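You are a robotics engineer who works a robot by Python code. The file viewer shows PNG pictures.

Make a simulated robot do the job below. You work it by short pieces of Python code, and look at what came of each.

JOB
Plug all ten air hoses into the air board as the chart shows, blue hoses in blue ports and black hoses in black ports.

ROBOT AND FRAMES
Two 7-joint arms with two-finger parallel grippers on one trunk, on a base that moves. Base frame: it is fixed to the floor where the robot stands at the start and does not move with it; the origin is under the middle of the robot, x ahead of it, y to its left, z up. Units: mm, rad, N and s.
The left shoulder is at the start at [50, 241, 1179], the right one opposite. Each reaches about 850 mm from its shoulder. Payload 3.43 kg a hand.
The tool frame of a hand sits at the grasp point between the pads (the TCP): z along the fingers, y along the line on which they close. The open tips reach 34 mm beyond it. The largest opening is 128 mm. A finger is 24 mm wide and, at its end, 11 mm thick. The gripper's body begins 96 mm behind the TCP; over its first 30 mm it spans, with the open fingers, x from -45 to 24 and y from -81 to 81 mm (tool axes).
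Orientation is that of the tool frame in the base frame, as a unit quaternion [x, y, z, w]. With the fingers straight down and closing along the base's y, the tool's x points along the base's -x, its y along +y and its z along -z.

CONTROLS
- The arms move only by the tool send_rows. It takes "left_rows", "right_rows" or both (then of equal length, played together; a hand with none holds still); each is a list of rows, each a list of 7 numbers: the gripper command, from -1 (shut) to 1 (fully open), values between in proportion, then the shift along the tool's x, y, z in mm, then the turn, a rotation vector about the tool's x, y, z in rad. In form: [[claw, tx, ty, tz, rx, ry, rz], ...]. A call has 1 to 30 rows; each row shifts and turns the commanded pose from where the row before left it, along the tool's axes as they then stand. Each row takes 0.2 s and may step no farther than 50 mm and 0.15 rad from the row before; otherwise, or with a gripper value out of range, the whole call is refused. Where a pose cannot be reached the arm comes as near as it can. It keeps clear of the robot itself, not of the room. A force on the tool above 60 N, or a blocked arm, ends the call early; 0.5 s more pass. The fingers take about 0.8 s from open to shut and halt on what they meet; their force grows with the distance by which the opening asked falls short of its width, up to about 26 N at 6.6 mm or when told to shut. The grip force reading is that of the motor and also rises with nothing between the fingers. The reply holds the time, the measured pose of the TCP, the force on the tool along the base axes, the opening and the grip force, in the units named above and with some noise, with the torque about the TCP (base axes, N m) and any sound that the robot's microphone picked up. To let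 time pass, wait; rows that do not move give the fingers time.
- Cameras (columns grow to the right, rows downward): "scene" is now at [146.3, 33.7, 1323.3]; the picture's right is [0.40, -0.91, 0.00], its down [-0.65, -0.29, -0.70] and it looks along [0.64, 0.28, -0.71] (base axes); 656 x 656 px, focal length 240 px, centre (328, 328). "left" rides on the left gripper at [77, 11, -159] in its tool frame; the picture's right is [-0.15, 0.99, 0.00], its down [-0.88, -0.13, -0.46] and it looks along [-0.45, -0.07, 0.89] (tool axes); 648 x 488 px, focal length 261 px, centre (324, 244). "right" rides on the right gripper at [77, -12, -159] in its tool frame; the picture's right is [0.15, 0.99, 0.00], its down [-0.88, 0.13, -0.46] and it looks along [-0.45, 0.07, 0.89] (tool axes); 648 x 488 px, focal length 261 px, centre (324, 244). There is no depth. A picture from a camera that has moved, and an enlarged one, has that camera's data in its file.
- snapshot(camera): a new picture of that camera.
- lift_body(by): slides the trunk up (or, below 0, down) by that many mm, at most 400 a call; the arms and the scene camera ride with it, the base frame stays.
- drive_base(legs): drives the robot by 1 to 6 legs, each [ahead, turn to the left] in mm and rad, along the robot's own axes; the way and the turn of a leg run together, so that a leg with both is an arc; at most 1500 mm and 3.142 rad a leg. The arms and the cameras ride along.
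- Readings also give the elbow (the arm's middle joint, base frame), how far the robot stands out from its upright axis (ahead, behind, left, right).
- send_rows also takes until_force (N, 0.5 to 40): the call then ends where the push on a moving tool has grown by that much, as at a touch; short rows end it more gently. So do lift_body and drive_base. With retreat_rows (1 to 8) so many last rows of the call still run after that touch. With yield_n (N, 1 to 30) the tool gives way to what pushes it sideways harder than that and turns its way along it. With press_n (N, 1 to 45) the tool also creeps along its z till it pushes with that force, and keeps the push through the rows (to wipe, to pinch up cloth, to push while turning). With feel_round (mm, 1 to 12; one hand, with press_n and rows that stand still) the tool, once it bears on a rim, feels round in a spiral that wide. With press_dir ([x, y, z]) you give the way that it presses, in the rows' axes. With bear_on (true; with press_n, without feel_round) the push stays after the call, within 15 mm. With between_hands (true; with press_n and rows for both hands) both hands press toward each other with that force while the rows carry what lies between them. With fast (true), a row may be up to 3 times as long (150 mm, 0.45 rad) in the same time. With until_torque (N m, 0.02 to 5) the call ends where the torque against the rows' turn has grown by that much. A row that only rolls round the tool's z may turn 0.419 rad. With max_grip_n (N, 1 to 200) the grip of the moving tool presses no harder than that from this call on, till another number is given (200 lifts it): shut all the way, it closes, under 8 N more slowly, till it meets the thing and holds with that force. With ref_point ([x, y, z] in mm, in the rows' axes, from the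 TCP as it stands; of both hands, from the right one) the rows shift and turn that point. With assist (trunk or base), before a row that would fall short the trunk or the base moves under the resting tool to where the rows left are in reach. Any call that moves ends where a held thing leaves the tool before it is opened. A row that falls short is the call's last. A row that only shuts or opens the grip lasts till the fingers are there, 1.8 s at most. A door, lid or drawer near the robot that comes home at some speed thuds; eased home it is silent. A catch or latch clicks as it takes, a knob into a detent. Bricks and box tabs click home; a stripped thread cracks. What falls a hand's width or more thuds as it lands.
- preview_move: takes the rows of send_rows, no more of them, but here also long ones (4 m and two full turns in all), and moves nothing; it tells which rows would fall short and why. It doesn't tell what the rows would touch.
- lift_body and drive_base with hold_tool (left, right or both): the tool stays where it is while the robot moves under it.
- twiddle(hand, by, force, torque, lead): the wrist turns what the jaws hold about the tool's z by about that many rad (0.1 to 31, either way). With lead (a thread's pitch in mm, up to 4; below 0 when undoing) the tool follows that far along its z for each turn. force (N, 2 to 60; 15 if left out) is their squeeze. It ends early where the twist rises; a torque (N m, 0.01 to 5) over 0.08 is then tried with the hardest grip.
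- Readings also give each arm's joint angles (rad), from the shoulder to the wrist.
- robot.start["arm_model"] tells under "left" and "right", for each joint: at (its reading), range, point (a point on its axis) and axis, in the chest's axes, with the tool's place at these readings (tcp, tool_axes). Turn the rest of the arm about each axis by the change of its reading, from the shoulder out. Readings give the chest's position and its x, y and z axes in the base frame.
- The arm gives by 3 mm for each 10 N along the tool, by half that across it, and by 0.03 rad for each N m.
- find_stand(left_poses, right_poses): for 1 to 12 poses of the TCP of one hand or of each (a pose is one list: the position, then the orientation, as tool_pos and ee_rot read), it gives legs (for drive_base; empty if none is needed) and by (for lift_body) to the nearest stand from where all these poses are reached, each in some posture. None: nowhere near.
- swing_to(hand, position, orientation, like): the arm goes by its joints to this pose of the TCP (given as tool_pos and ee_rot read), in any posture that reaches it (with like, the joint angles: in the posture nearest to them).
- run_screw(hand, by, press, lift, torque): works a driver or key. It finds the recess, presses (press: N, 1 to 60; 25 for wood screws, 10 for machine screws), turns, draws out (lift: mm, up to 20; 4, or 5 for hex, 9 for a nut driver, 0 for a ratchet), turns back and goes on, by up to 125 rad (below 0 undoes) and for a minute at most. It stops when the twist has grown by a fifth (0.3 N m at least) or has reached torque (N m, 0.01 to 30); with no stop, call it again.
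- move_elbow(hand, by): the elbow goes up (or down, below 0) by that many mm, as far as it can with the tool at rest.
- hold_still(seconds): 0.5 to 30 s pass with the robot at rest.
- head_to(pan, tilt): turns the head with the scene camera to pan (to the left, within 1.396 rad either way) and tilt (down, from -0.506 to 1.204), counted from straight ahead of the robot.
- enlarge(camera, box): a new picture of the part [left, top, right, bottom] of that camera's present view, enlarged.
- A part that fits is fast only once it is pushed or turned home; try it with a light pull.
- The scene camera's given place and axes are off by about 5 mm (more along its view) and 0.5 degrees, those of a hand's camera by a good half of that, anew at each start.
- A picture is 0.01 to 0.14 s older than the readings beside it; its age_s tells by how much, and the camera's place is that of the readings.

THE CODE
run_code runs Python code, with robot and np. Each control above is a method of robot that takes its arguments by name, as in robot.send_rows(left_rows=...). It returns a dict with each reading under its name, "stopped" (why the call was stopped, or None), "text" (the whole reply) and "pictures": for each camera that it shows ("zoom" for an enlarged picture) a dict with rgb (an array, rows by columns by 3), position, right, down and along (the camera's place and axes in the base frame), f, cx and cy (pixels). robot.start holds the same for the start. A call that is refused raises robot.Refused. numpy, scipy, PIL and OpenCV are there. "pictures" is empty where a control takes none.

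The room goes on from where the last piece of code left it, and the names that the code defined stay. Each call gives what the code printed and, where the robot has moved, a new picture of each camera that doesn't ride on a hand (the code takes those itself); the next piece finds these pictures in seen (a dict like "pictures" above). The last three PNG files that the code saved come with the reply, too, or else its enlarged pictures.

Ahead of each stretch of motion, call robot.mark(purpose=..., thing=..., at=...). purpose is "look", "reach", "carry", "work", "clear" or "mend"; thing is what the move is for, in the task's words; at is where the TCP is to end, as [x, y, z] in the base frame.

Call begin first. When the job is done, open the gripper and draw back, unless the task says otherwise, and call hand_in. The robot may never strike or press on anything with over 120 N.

Request:
begin()

```text
The code runs in /workdir/runs/start0.
time: 0.0
left_tool_pos: [358.2, 256.8, 1155.1]
left_ee_rot: [-0.001, 1.0, 0.0, 0.001]
left_force: [0.6, 0.0, 0.0]
left_ft_torque: [0.0, -0.01, -0.01]
left_opening: 127.9
left_grip_force: 0.0
left_joint angles: [-0.283, 2.356, 0.682, 1.96, 2.36, -1.51, 0.75]
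left_elbow: [129.4, 452.7, 1391.4]
right_tool_pos: [298.6, -64.5, 1216.3]
right_ee_rot: [0.0, 1.0, 0.0, 0.001]
right_force: [-0.4, 0.1, 0.7]
right_ft_torque: [-0.04, -0.02, 0.0]
right_opening: 128.0
right_grip_force: 0.0
right_joint angles: [2.108, 0.389, -1.222, 1.806, -0.915, 1.929, -1.51]
right_elbow: [299.4, -341.5, 1333.4]
trunk travel left (down, up): [-350.0, 51.0]
robot x, y, heading: [-2.8, 1.1, 0.001]
stands out: [406.0, 280.0, 526.0, 404.0]
chest position: [0.3, 0.8, 1177.5]
chest axes: [[1.0, 0.0, 0.0], [0.0, 1.0, 0.0], [0.0, 0.0, 1.0]]
head pan, tilt: [0.415, 0.794]
at 0 s; pictures: scene
```

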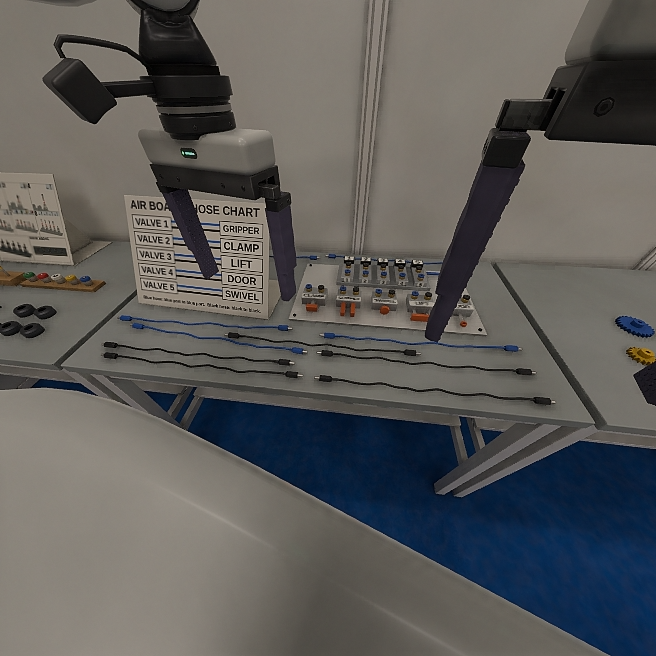

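```python
print(robot.start.keys())
for k,v in robot.start.items():
    if k not in ('pictures','text'): print(k,v)
p=robot.start['pictures']['scene']
print({k:v for k,v in p.items() if k!='rgb'})
robot.enlarge(camera='scene',box=[110,180,300,330])
robot.enlarge(camera='scene',box=[280,230,500,350])
robot.enlarge(camera='scene',box=[90,230,570,430])
```

```text
dict_keys(['stopped', 'text', 'time', 'left_tool_pos', 'left_ee_rot', 'left_force', 'left_ft_torque', 'left_opening', 'left_grip_force', 'left_joint angles', 'left_elbow', 'right_tool_pos', 'right_ee_rot', 'right_force', 'right_ft_torque', 'right_opening', 'right_grip_force', 'right_joint angles', 'right_elbow', 'trunk travel left (down, up)', 'robot x, y, heading', 'stands out', 'chest position', 'chest axes', 'head pan, tilt', 'pictures', 'arm_model'])
stopped None
time 0.0
left_tool_pos [358.2, 256.8, 1155.1]
left_ee_rot [-0.001, 1.0, 0.0, 0.001]
left_force [0.6, 0.0, 0.0]
left_ft_torque [0.0, -0.01, -0.01]
left_opening 127.9
left_grip_force 0.0
left_joint angles [-0.283, 2.356, 0.682, 1.96, 2.36, -1.51, 0.75]
left_elbow [129.4, 452.7, 1391.4]
right_tool_pos [298.6, -64.5, 1216.3]
right_ee_rot [0.0, 1.0, 0.0, 0.001]
right_force [-0.4, 0.1, 0.7]
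right_ft_torque [-0.04, -0.02, 0.0]
right_opening 128.0
right_grip_force 0.0
right_joint angles [2.108, 0.389, -1.222, 1.806, -0.915, 1.929, -1.51]
right_elbow [299.4, -341.5, 1333.4]
trunk travel left (down, up) [-350.0, 51.0]
robot x, y, heading [-2.8, 1.1, 0.001]
stands out [406.0, 280.0, 526.0, 404.0]
chest position [0.3, 0.8, 1177.5]
chest axes [[1.0, 0.0, 0.0], [0.0, 1.0, 0.0], [0.0, 0.0, 1.0]]
head pan, tilt [0.415, 0.794]
arm_model {'left': {'at': [-0.28205, 2.3555, 0.6833, 1.96, 2.35951, -1.50936, 0.75119], 'range': [[-1.15192, 2.96706], [-0.40143, 2.56563], [-2.56563, 2.56563], [0.03491, 2.51327], [-2.86234, 2.86234], [-2.00713, 2.00713], [-3.00197, 3.00197]], 'point': [[50.0, 176.7, 0.0], [50.0, 241.1, 0.0], [68.3, 307.0, 63.1], [128.3, 451.6, 214.7], [208.6, 395.9, 223.0], [357.4, 256.9, 210.8], [357.5, 256.9, 155.8]], 'axis': [[0.0, -1.0, 0.0], [0.9605, 0.0, -0.2783], [-0.1966, -0.7076, -0.6787], [0.4537, 0.548, -0.7028], [-0.7296, 0.6813, 0.0602], [-0.6826, -0.7308, -0.001], [-0.0016, 0.0, 1.0]], 'slides': [False, False, False, False, False, False, False], 'tcp': [357.8, 256.9, -25.2], 'tool_axes': [[-1.0, 0.0001, -0.0016], [0.0001, 1.0, 0.0], [0.0016, 0.0, -1.0]]}, 'right': {'at': [2.10853, 0.38851, -1.22173, 1.80607, -0.91525, 1.92911, -1.50954], 'range': [[-1.15192, 2.96706], [-0.40143, 2.56563], [-2.56563, 2.56563], [0.03491, 2.51327], [-2.86234, 2.86234], [-2.00713, 2.00713], [-3.00197, 3.00197]], 'point': [[50.0, -176.8, 0.0], [50.0, -241.2, 0.0], [123.9, -276.4, 44.1], [299.0, -341.2, 156.5], [309.5, -254.8, 201.7], [297.6, -64.3, 273.6], [297.7, -64.2, 218.6]], 'axis': [[0.0, -1.0, 0.0], [0.5122, 0.0, -0.8589], [0.7949, -0.3788, 0.474], [-0.5926, -0.3165, 0.7407], [-0.0583, 0.934, 0.3524], [-0.9981, -0.0616, -0.0019], [0.0018, 0.002, -1.0]], 'slides':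 [False, False, False, False, False, False, False], 'tcp': [298.0, -63.8, 37.6], 'tool_axes': [[-1.0, -0.0004, -0.0018], [-0.0005, 1.0, 0.002], [0.0018, 0.002, -1.0]]}}
{'position': array([ 146.3,   33.7, 1323.3]), 'right': array([ 0.4041, -0.9147,  0.    ]), 'down': array([-0.6521, -0.2881, -0.7012]), 'along': array([ 0.6414,  0.2834, -0.7129]), 'f': 239.6, 'cx': 328.0, 'cy': 328.0, 'age_s': 0.094}
at 0 s; pictures: 002_zoom.png, 003_zoom.png, 004_zoom.png
```

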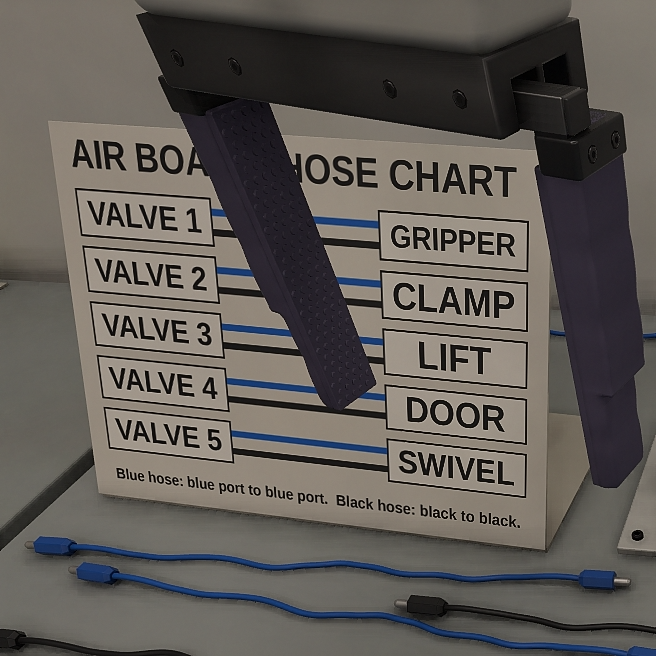

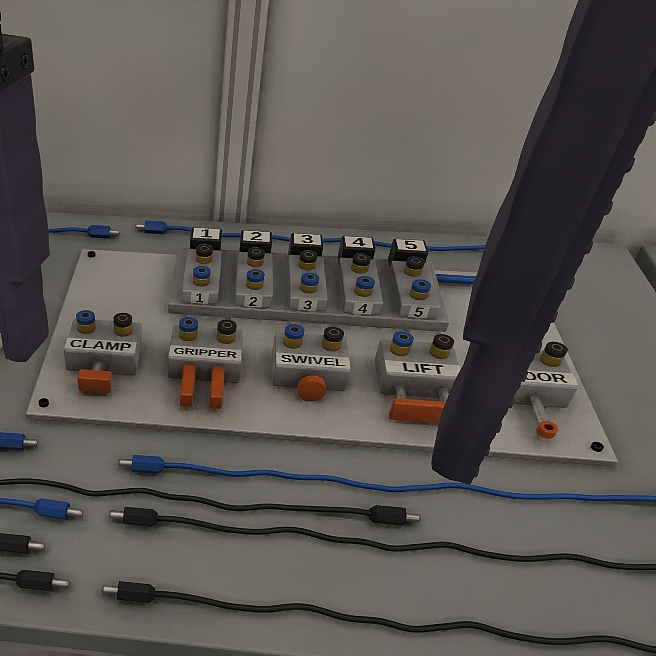

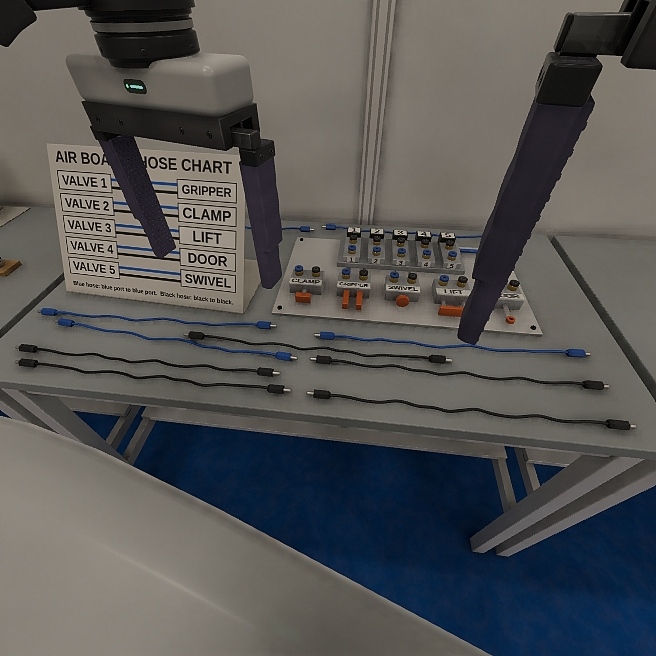

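```python
from PIL import Image
import os
def save(p,name):
    Image.fromarray(p['rgb']).save(name)
P0={}
for c in ('scene','left','right'):
    r=robot.snapshot(camera=c)
    p=r['pictures'][c]; P0[c]=p
    print(c,{k:v for k,v in p.items() if k!='rgb'})
    if c!='scene': save(p,c+'0.png')
print(os.getcwd(), os.listdir('.'))
```

```text
scene {'position': array([ 146.3,   33.7, 1323.3]), 'right': array([ 0.4041, -0.9147,  0.    ]), 'down': array([-0.6521, -0.2881, -0.7012]), 'along': array([ 0.6414,  0.2834, -0.7129]), 'f': 239.6, 'cx': 328.0, 'cy': 328.0, 'age_s': 0.094}
left {'position': array([ 280.7,  267.1, 1313.3]), 'right': array([ 1.474e-01,  9.891e-01, -6.000e-04]), 'down': array([ 0.8798, -0.1309,  0.457 ]), 'along': array([ 0.4519, -0.0679, -0.8894]), 'f': 260.7, 'cx': 324.0, 'cy': 244.0, 'age_s': 0.08}
right {'position': array([ 220. ,  -75.3, 1374.1]), 'right': array([-1.492e-01,  9.888e-01, -4.000e-04]), 'down': array([0.8785, 0.1328, 0.4589]), 'along': array([ 0.4539,  0.068 , -0.8885]), 'f': 260.7, 'cx': 324.0, 'cy': 244.0, 'age_s': 0.095}
/workdir/runs/start0 ['now.json', '.link', 'left0.png', '.new', '.mark', '.shown', 'right0.png', 'printed.txt', 'pics']
at 0 s; pictures: left0.png, right0.png
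```

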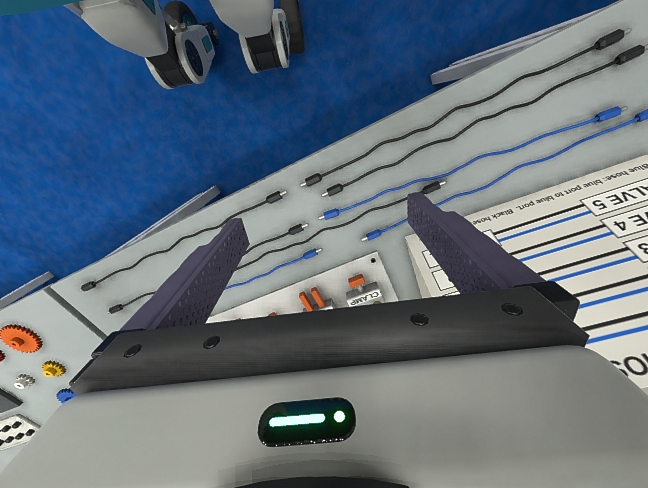

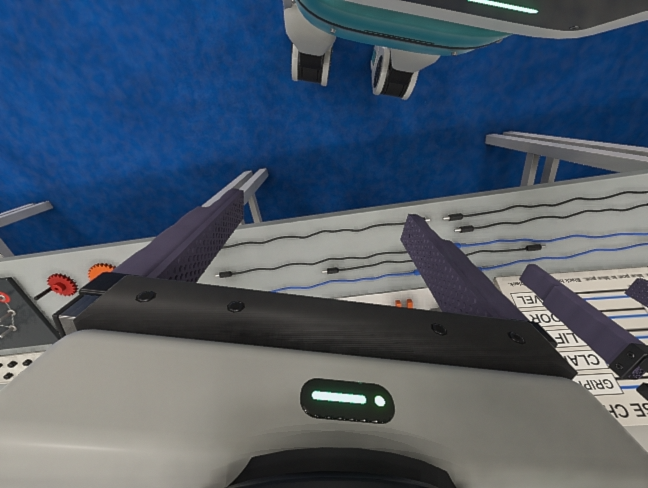

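```python
def ray(p,u,v):
    d=np.array(p['along'])+np.array(p['right'])*(u-p['cx'])/p['f']+np.array(p['down'])*(v-p['cy'])/p['f']
    return np.array(p['position'],float), d/np.linalg.norm(d)
def onz(p,u,v,z):
    o,d=ray(p,u,v); return o+d*(z-o[2])/d[2]
def proj(p,X):
    X=np.array(X,float)-np.array(p['position'])
    z=X@np.array(p['along'])
    return np.stack([p['cx']+p['f']*(X@np.array(p['right']))/z, p['cy']+p['f']*(X@np.array(p['down']))/z],-1)
def tri(obs):
    A=np.zeros((3,3));b=np.zeros(3);rs=[]
    for p,u,v in obs:
        o,d=ray(p,u,v);M=np.eye(3)-np.outer(d,d);A+=M;b+=M@o;rs.append((o,M))
    X=np.linalg.solve(A,b)
    return X,[round(float(np.linalg.norm(M@(X-o))),1) for o,M in rs]
def zoom(c,box):
    return robot.enlarge(camera=c,box=[int(b) for b in box])['pictures']['zoom']
np.set_printoptions(precision=2,suppress=True,linewidth=160)
Z1=zoom('scene',[255,290,365,400])
Z2=zoom('left',[255,160,415,320])
Z3=zoom('right',[380,190,500,310])
for z in (Z1,Z2,Z3): print({k:v for k,v in z.items() if k!='rgb'},z['rgb'].shape)
```

```text
{'position': array([ 146.3,   33.7, 1323.3]), 'right': array([ 0.4 , -0.91,  0.  ]), 'down': array([-0.65, -0.29, -0.7 ]), 'along': array([ 0.64,  0.28, -0.71]), 'f': 1429.0, 'cx': 435.3, 'cy': 226.6, 'age_s': 0.094} (656, 656, 3)
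{'position': array([ 280.7,  267.1, 1313.3]), 'right': array([ 0.15,  0.99, -0.  ]), 'down': array([ 0.88, -0.13,  0.46]), 'along': array([ 0.45, -0.07, -0.89]), 'f': 795.3, 'cx': 290.4, 'cy': 256.2, 'age_s': 0.08} (488, 648, 3)
{'position': array([ 220. ,  -75.3, 1374.1]), 'right': array([-0.15,  0.99, -0.  ]), 'down': array([0.88, 0.13, 0.46]), 'along': array([ 0.45,  0.07, -0.89]), 'f': 1060.4, 'cx': -147.7, 'cy': 219.6, 'age_s': 0.095} (488, 648, 3)
at 0 s; pictures: 008_zoom.png, 009_zoom.png, 010_zoom.png
```

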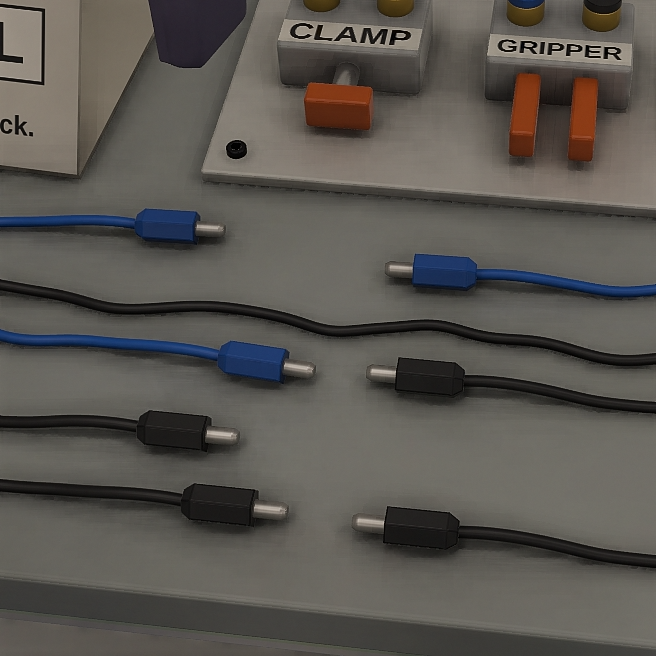

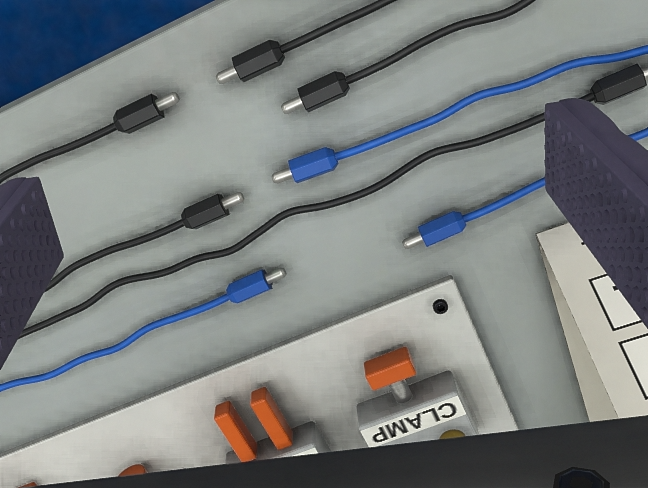

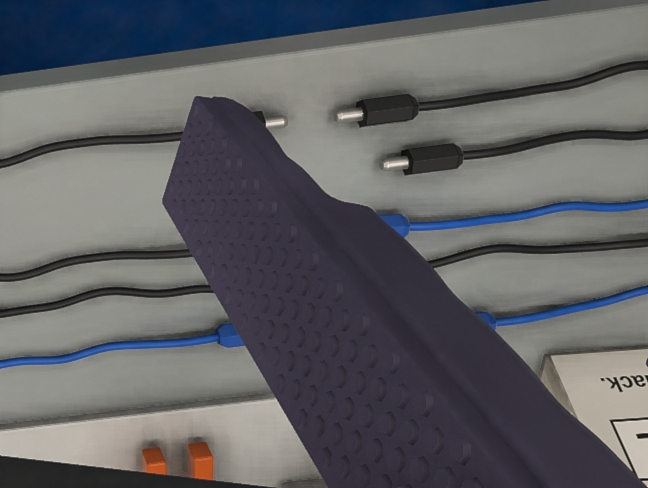

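```python
print(tri([(Z1,353,522),(Z2,177,97),(Z3,287,121)]))
print(tri([(Z1,288,512),(Z2,218,78),(Z3,337,117)]))
print(tri([(Z1,239,437),(Z2,283,108),(Z3,383,164)]))
print(tri([(Z1,315,370),(Z2,273,178)]))
print(tri([(Z1,367,372),(Z2,243,197)]))
print(tri([(Z1,385,268),(Z2,285,271)]))
print(tri([(Z1,225,231),(Z2,404,244)]))
print('screw',tri([(Z1,236,148),(Z2,440,306)]))
print('corner',tri([(Z1,203,172),(Z2,452,278)]))
Z4=zoom('scene',[290,240,400,350])
Z5=zoom('scene',[385,240,495,350])
Z6=zoom('scene',[320,230,440,310])
```

```text
(array([397.73, 181.09, 863.02]), [6.9, 2.1, 7.0])
(array([391.44, 206.06, 862.59]), [7.5, 2.7, 6.6])
(array([414.01, 240.02, 862.49]), [7.7, 2.8, 7.1])
(array([457.73, 228.3 , 866.82]), [4.2, 4.2])
(array([466.98, 208.58, 865.66]), [3.4, 3.4])
(array([521.49, 226.22, 866.14]), [3.6, 3.6])
(array([515.32, 303.23, 863.01]), [3.9, 3.9])
screw (array([560.98, 322.44, 868.25]), [3.7, 3.7])
corner (array([544.63, 331.88, 863.01]), [4.1, 4.1])
at 0 s; pictures: 011_zoom.png, 012_zoom.png, 013_zoom.png
```

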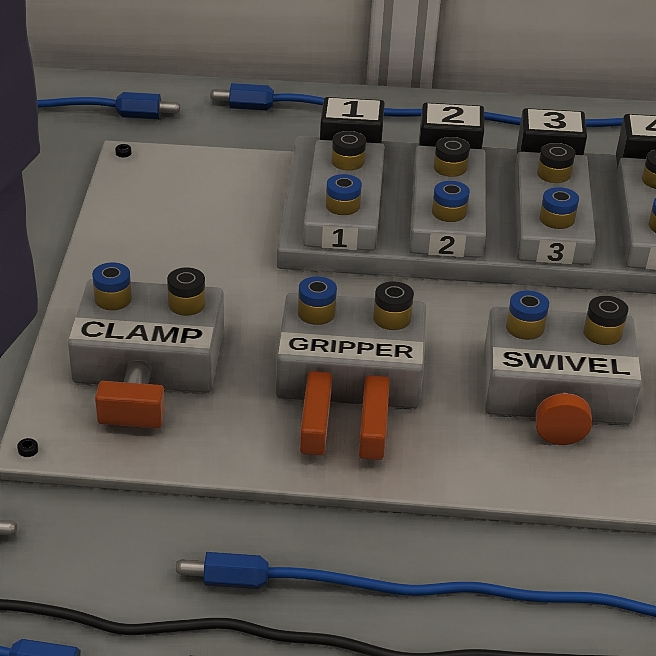

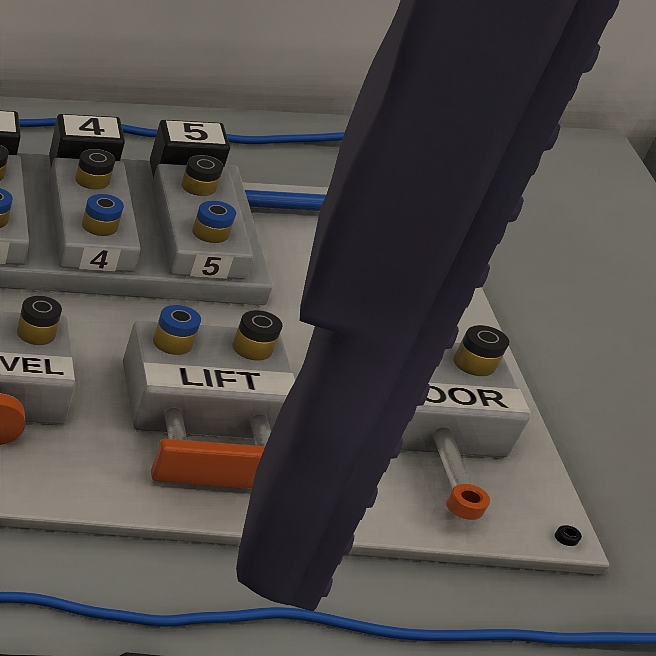

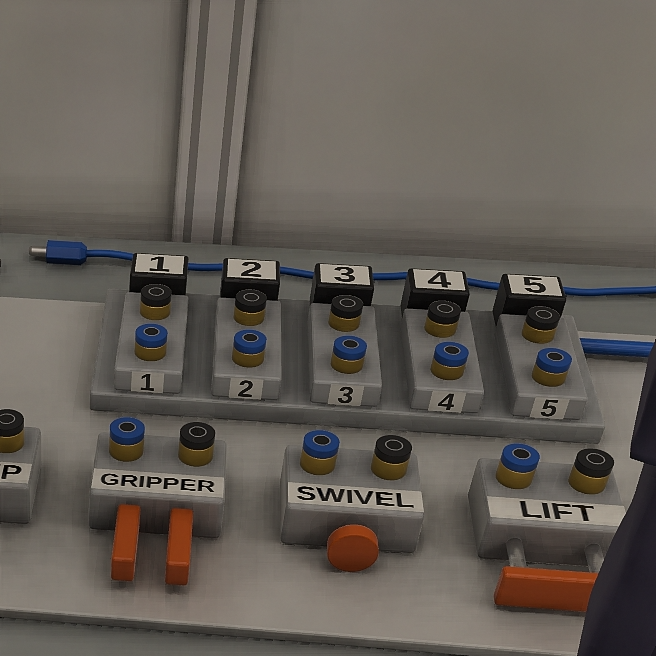

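```python
S=P0['scene']
def sc(z,pts,p=S):
    return np.array([onz(p,u,v,z) for u,v in pts])
print('board corners',sc(863,[(0,472)],Z4),sc(863,[(104,141)],Z4),sc(863,[(608,567)],Z5),sc(863,[(203,172)],Z1))
for z in (895,905):
    print(z,'act',sc(z,[(111,272),(186,277),(318,287),(394,292),(530,301),(608,307)],Z4),sc(z,[(180,316),(260,322),(486,338)],Z5))
    print('valv',sc(z,[(344,184),(349,141),(451,189),(452,146),(561,196),(557,153)],Z4),sc(z,[(104,203),(96,158),(217,210),(204,164)],Z5))
print('chart base',sc(857,[(78,175)],Z1),sc(857,[(139,303),(268,319),(280,293)]))
print('rear plugs',sc(863,[(179,107),(211,93)],Z4))
print('wall',sc(857,[(40,75),(400,88)],Z4))
print('table corners',sc(857,[(62,366),(594,423),(492,262)]))
H={'k1':[(316,377.5),(557,402)],'k2':[(317,352),(537,373)],'b1':[(320,335),(522,349)],'k3':[(223,335),(421,353)],'b2':[(131,325),(308,352)],'b3':[(118,318),(293,329)],'k4':[(102,344),(295,363)],'k5':[(102,355),(303,376)]}
for k,v in H.items():
    q=sc(863,v);print(k,q[0],q[1],np.linalg.norm(q[0]-q[1]))
Z7=zoom('scene',[90,290,200,400]);Z8=zoom('scene',[460,310,570,420]);Z9=zoom('scene',[420,210,530,320])
```

```text
board corners [[549.26 327.9  863.  ]] [[832.37 419.14 863.  ]] [[ 704.85 -174.52  863.  ]] [[549.25 330.97 863.  ]]
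895 act [[672.95 330.72 895.  ]
 [684.47 293.99 895.  ]
 [703.58 229.7  895.  ]
 [715.04 193.37 895.  ]
 [735.27 129.09 895.  ]
 [746.07  92.48 895.  ]] [[ 766.32   28.58  895.  ]
 [ 777.23   -7.99  895.  ]
 [ 808.29 -109.42  895.  ]]
valv [[797.86 251.09 895.  ]
 [841.25 264.3  895.  ]
 [816.81 195.81 895.  ]
 [859.83 208.82 895.  ]
 [834.31 139.03 895.  ]
 [876.6  152.28 895.  ]] [[851.48  83.2  895.  ]
 [895.38  96.65 895.  ]
 [869.2   26.33 895.  ]
 [913.49  40.09 895.  ]]
905 act [[660.65 323.79 905.  ]
 [671.91 287.91 905.  ]
 [690.57 225.12 905.  ]
 [701.76 189.64 905.  ]
 [721.52 126.86 905.  ]
 [732.06  91.11 905.  ]] [[ 751.85   28.7   905.  ]
 [ 762.5    -7.02  905.  ]
 [ 792.83 -106.08  905.  ]]
valv [[782.65 246.01 905.  ]
 [825.02 258.91 905.  ]
 [801.15 192.02 905.  ]
 [843.17 204.74 905.  ]
 [818.24 136.57 905.  ]
 [859.55 149.52 905.  ]] [[835.01  82.04 905.  ]
 [877.89  95.18 905.  ]
 [852.32  26.51 905.  ]
 [895.58  39.94 905.  ]]
chart base [[528.73 388.05 857.  ]] [[431.06 788.1  857.  ]
 [529.83 389.1  857.  ]
 [647.15 422.29 857.  ]]
rear plugs [[888.19 394.5  863.  ]
 [912.55 383.22 863.  ]]
wall [[898.44 501.27 857.  ]
 [978.48 277.31 857.  ]]
table corners [[ 196.86  742.79  857.  ]
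 [ 537.57 -364.55  857.  ]
 [1131.05 -202.55  857.  ]]
k1 [407.34 178.42 863.  ] [ 555.47 -302.96  863.  ] 503.66505248195665
k2 [474.   207.99 863.  ] [ 621.22 -276.18  863.  ] 506.0604018651394
b1 [528.44 225.46 863.  ] [ 688.09 -253.09  863.  ] 504.4769675367846
k3 [425.76 457.88 863.  ] [573.89 -25.85 863.  ] 505.90247422333243
b2 [353.73 712.97 863.  ] [465.07 228.19 863.  ] 497.4025363287594
b3 [358.02 772.41 863.  ] [519.03 301.08 863.  ] 498.0702015334323
k4 [277.59 716.49 863.  ] [423.21 241.06 863.  ] 497.22969079329533
k5 [254.85 681.04 863.  ] [399.06 206.91 863.  ] 495.5790550808772
at 0 s; pictures: 014_zoom.png, 015_zoom.png, 016_zoom.png
```

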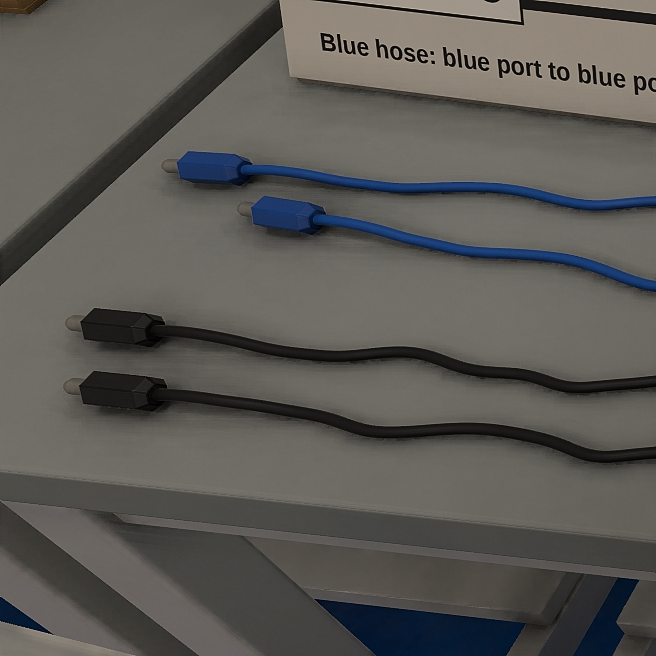

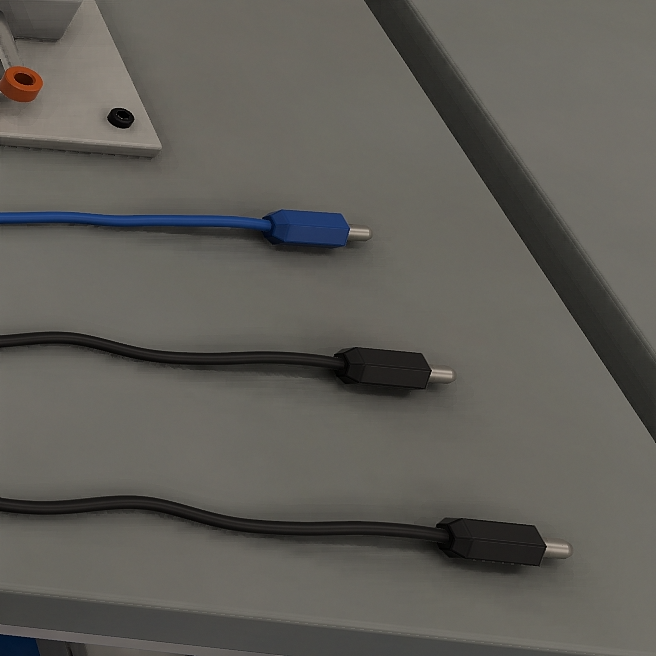

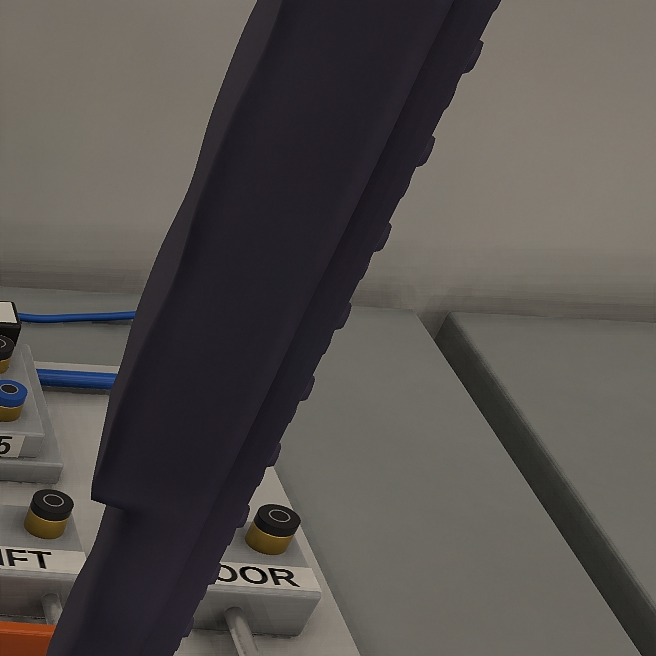

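```python
L=P0['left'];R=P0['right']
print('wheel L',tri([(L,264,68),(R,394,95)]))
print('wheel R',tri([(L,176,85),(R,311,82)]))
print('floor pts',sc(0,[(264,70),(176,88)],L),sc(0,[(394,97),(311,84)],R))
za=zoom('right',[260,0,648,200]);zb=zoom('left',[40,0,340,120]);zc=zoom('scene',[120,330,560,560])
```

```text
wheel L (array([155.01, 123.78, 481.56]), [3.5, 3.5])
wheel R (array([ 158.15, -124.31,  480.85]), [2.5, 2.5])
floor pts [[  94.6    38.18    0.  ]
 [ 101.93 -355.46    0.  ]] [[ 122.37  234.43    0.  ]
 [ 128.61 -149.06    0.  ]]
at 0 s; pictures: 017_zoom.png, 018_zoom.png, 019_zoom.png
```

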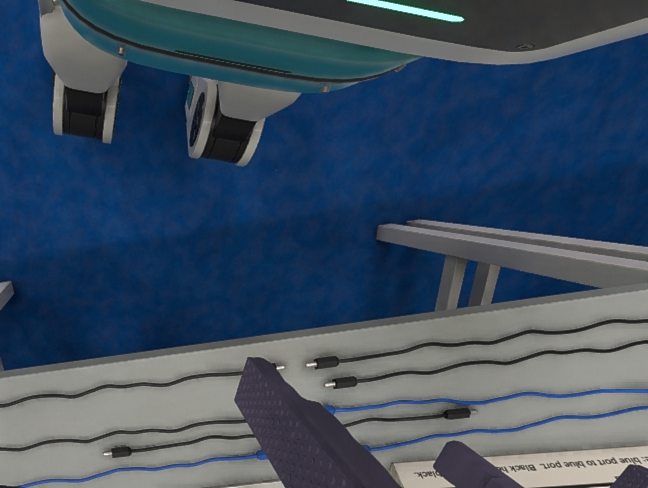

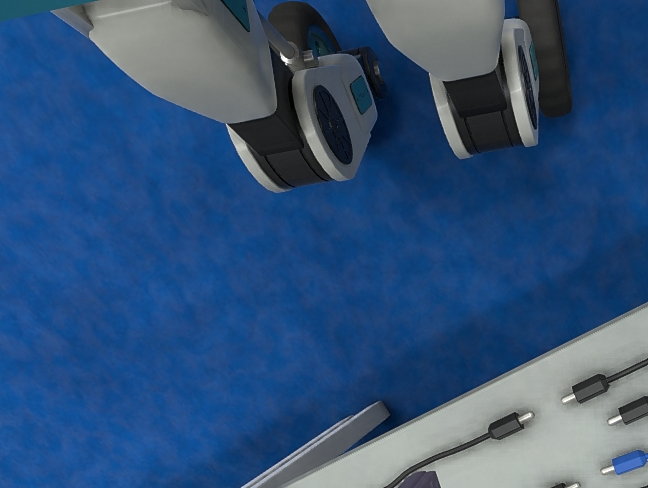

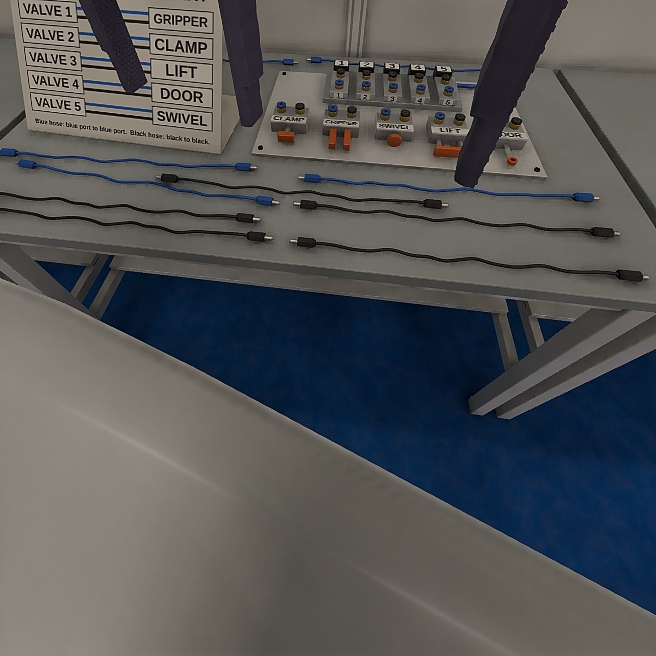

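```python
from scipy.spatial.transform import Rotation as Rot, Slerp
from scipy.optimize import least_squares
TA=np.radians(17.1)
def Rz(a): return Rot.from_rotvec([0,0,a]).as_matrix()
RT=Rz(TA)
def T2B(p): return np.array(p,float)@RT.T
def B2T(p): return np.array(p,float)@RT
def onX(p,u,v,X):
    o,d=ray(p,u,v);o=B2T(o);d=B2T(d);return o+d*(X-o[0])/d[0]
for X in (660,682,700): print(X,onX(S,265,199,X),onX(S,124,195,X))
print(B2T(sc(857,[(139,303),(268,319),(280,293)])))
for k,v in H.items():
    q=B2T(sc(865,v));print(k,q[0],q[1])
AM=robot.start['arm_model']
def fk(h,q,full=False):
    m=AM[h];Rm=np.eye(3);t=np.zeros(3);pts=[];axs=[]
    for i in range(7):
        p=np.array(m['point'][i]);a=np.array(m['axis'][i]);a=a/np.linalg.norm(a)
        pts.append(Rm@p+t);axs.append(Rm@a)
        Ri=Rot.from_rotvec(a*(q[i]-m['at'][i])).as_matrix()
        t=Rm@(p-Ri@p)+t;Rm=Rm@Ri
    P=Rm@np.array(m['tcp'])+t;Rt=Rm@np.array(m['tool_axes']).T
    return (P,Rt,np.array(pts),np.array(axs)) if full else (P,Rt)
for h in AM:
    P,Rt,pts,axs=fk(h,np.zeros(7),True);print(h,P,Rt,pts,axs,sep='\n')
zc=zoom('scene',[250,160,360,270]);zd=zoom('scene',[255,240,325,310])
```

```text
660 [ 660.    178.54 1159.81] [ 660.    491.56 1156.4 ]
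682 [ 682.    186.7  1152.76] [ 682.    513.22 1149.2 ]
700 [ 700.    193.38 1146.99] [ 700.    530.94 1143.31]
[[643.74 626.51 857.  ]
 [620.82 216.11 857.  ]
 [742.71 213.33 857.  ]]
k1 [440.53  50.5  865.  ] [ 440.56 -450.98  865.  ]
k2 [512.62  59.12 865.  ] [ 510.97 -444.74  865.  ]
b1 [569.54  59.8  865.  ] [ 581.36 -442.35  865.  ]
k3 [539.87 311.04 865.  ] [ 539.22 -192.66  865.  ]
b2 [546.01 574.88 865.  ] [510.04  80.95 865.  ]
b3 [567.48 630.19 865.  ] [582.73 134.52 865.  ]
k4 [474.58 600.52 865.  ] [473.97 105.46 865.  ]
k5 [442.56 573.45 865.  ] [440.98  80.03 865.  ]
left
[  50.16  240.99 -846.08]
[[-1.  0. -0.]
 [ 0.  1.  0.]
 [ 0.  0. -1.]]
[[  50.    176.7     0.  ]
 [  50.    241.1     0.  ]
 [  50.02  241.02  -93.06]
 [  70.    241.1  -310.06]
 [  50.06  241.02 -406.09]
 [  50.14  240.98 -610.08]
 [  50.15  240.99 -665.08]]
[[ 0. -1.  0.]
 [ 1.  0.  0.]
 [ 0.  0.  1.]
 [-0. -1.  0.]
 [-0.  0.  1.]
 [-0. -1.  0.]
 [ 0. -0.  1.]]
right
[  49.99 -241.08 -845.97]
[[-1. -0. -0.]
 [-0.  1. -0.]
 [ 0. -0. -1.]]
[[  50.   -176.8     0.  ]
 [  50.   -241.2     0.  ]
 [  50.03 -241.18  -92.98]
 [  70.03 -241.19 -309.99]
 [  50.05 -241.11 -406.  ]
 [  50.02 -241.12 -609.97]
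 [  50.03 -241.12 -664.97]]
[[ 0. -1.  0.]
 [-1.  0.  0.]
 [-0.  0. -1.]
 [ 0. -1.  0.]
 [-0. -0. -1.]
 [ 0. -1.  0.]
 [-0. -0. -1.]]
at 0 s; pictures: 020_zoom.png, 021_zoom.png
```

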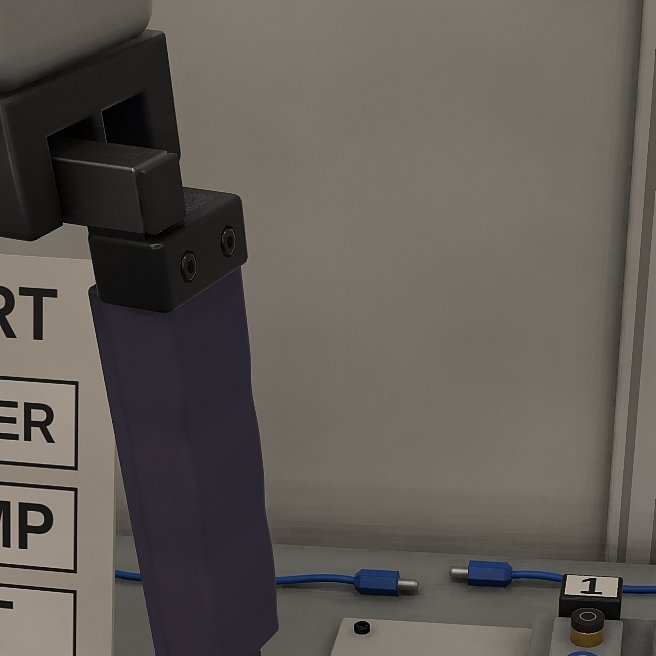

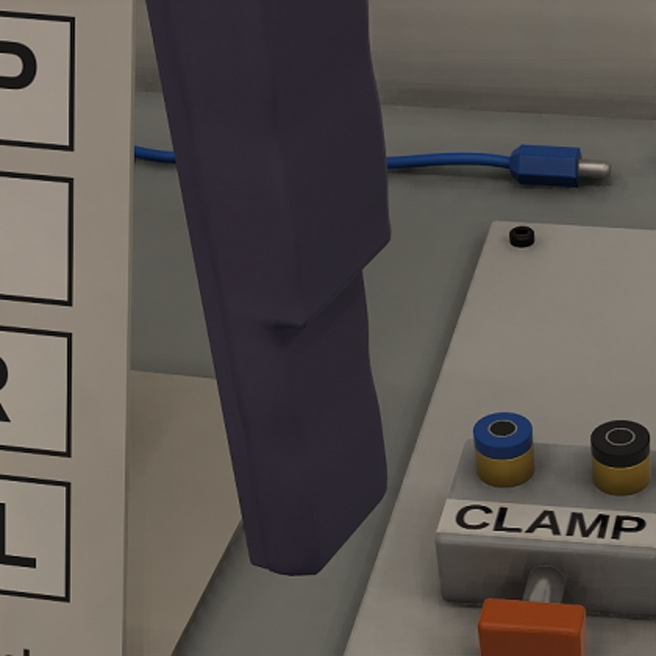

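```python
ST={'r':robot.start}
def upd(r):
    if 'left_tool_pos' in r: ST['r']=r
    return r
def pose(h,r=None):
    r=r or ST['r'];return np.array(r[h+'_tool_pos'],float),Rot.from_quat(r[h+'_ee_rot']).as_matrix()
def unit(v): v=np.array(v,float);return v/np.linalg.norm(v)
def hv(deg): return np.array([np.cos(np.radians(deg)),np.sin(np.radians(deg)),0])
UP=np.array([0,0,1.])
def ori(head,elev):
    # table frame; fingers point along heading 'head', 'elev' below the level (over 90: leaning the other way); camera under for elev<90
    e=np.radians(elev);z=hv(head)*np.cos(e)-UP*np.sin(e);x=-hv(head)*np.sin(e)-UP*np.cos(e)
    return np.stack([x,np.cross(z,x),z],1)
TH=50
def pickori(adeg,th=TH): return ori(adeg+180,180-th)
def insori(head,th=TH): return ori(head,90-th)
# analytic-ish numeric IK
def ik(h,P,Rm,q0,sw=None,it=60):
    q=np.array(q0,float);lo,hi=np.array(AM[h]['range']).T
    for _ in range(it):
        p,r,pts,ax=fk(h,q,True)
        e=np.r_[(P-p)/300,Rot.from_matrix(Rm@r.T).as_rotvec()]
        if np.abs(e).max()<1e-4:break
        J=np.vstack([np.cross(ax,p-pts).T/300,ax.T])
        dq=J.T@np.linalg.solve(J@J.T+1e-3*np.eye(6),e)
        dq*=min(1,0.4/np.abs(dq).max());q=np.clip(q+dq,lo+.02,hi-.02)
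    return q,np.abs(e).max()
def T2rob(P,Rm,stand):
    Rr=Rz(np.radians(stand[2]));return Rr.T@(P-np.array([stand[0],stand[1],0])),Rr.T@Rm
def rel_rows(P0_,R0_,poses,g):
    rows=[];p,r=P0_,R0_
    for i,(P,Rm) in enumerate(poses):
        gi=g[i] if hasattr(g,'__len__') else g
        rows.append([float(gi)]+[float(x) for x in r.T@(P-p)]+[float(x) for x in Rot.from_matrix(r.T@Rm).as_rotvec()]);p,r=P,Rm
    return rows
def test(h,seq,stand):
    ps=[T2rob(P,Rm,stand) for P,Rm in seq]
    x,y,a=ST['r']['robot x, y, heading']
    ps=[(Rz(a)@P+np.array([x,y,0]),Rz(a)@Rm) for P,Rm in ps]
    return robot.preview_move(**{h+'_rows':rel_rows(*pose(h),ps,0)})
def gp(G,Rm,loc=(-6,0,28)): return np.array(G,float)-Rm@np.array(loc,float),Rm
st=(217,-66,0)
for X in (440,512,580):
    r=test('left',[gp((X+40,60,1000),ori(-60,100)),gp((X,20,865),pickori(90))],st);print(X,r['text'])
    r=test('right',[gp((X+40,-400,1000),ori(60,100)),gp((X,-415,865),pickori(-90))],st);print(X,r['text'])
print(r.keys())
```

```text
440 left hand would fall short: row 2 (row 2: joint 1, 2 at its end (1 is at the shoulder); short by 155.0 mm and 0.75 rad; another posture of the arm reaches the last pose; with assist the robot looks for a place from which the rows are in reach)
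440 right hand would fall short: row 1, 2 (row 1: joint 6, 7 at its end (1 is at the shoulder); short by 16.0 mm and 0.052 rad; the last pose is in reach with the trunk moved by 50.0 mm; with assist the robot looks for a place from which the rows are in reach)
512 left hand would fall short: row 1, 2 (row 1: joint 1, 2 at its end (1 is at the shoulder); short by 6.0 mm and 0.035 rad; another posture of the arm reaches the last pose; with assist the robot looks for a place from which the rows are in reach)
512 right hand would fall short: row 1, 2 (row 1: joint 6, 7 at its end (1 is at the shoulder); short by 30.0 mm and 0.105 rad; another posture of the arm reaches the last pose; with assist the robot looks for a place from which the rows are in reach)
580 left hand would fall short: row 1, 2 (row 1: joint 1, 2 at its end (1 is at the shoulder); short by 24.0 mm and 0.14 rad; another posture of the arm reaches the last pose; with assist the robot looks for a place from which the rows are in reach)
580 right hand would fall short: row 1, 2 (row 1: joint 6, 7 at its end (1 is at the shoulder); short by 58.0 mm and 0.192 rad; another posture of the arm reaches the last pose; with assist the robot looks for a place from which the rows are in reach)
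dict_keys(['stopped', 'text', 'right hand would fall short', 'pictures'])
at 0 s; pictures: scene
```

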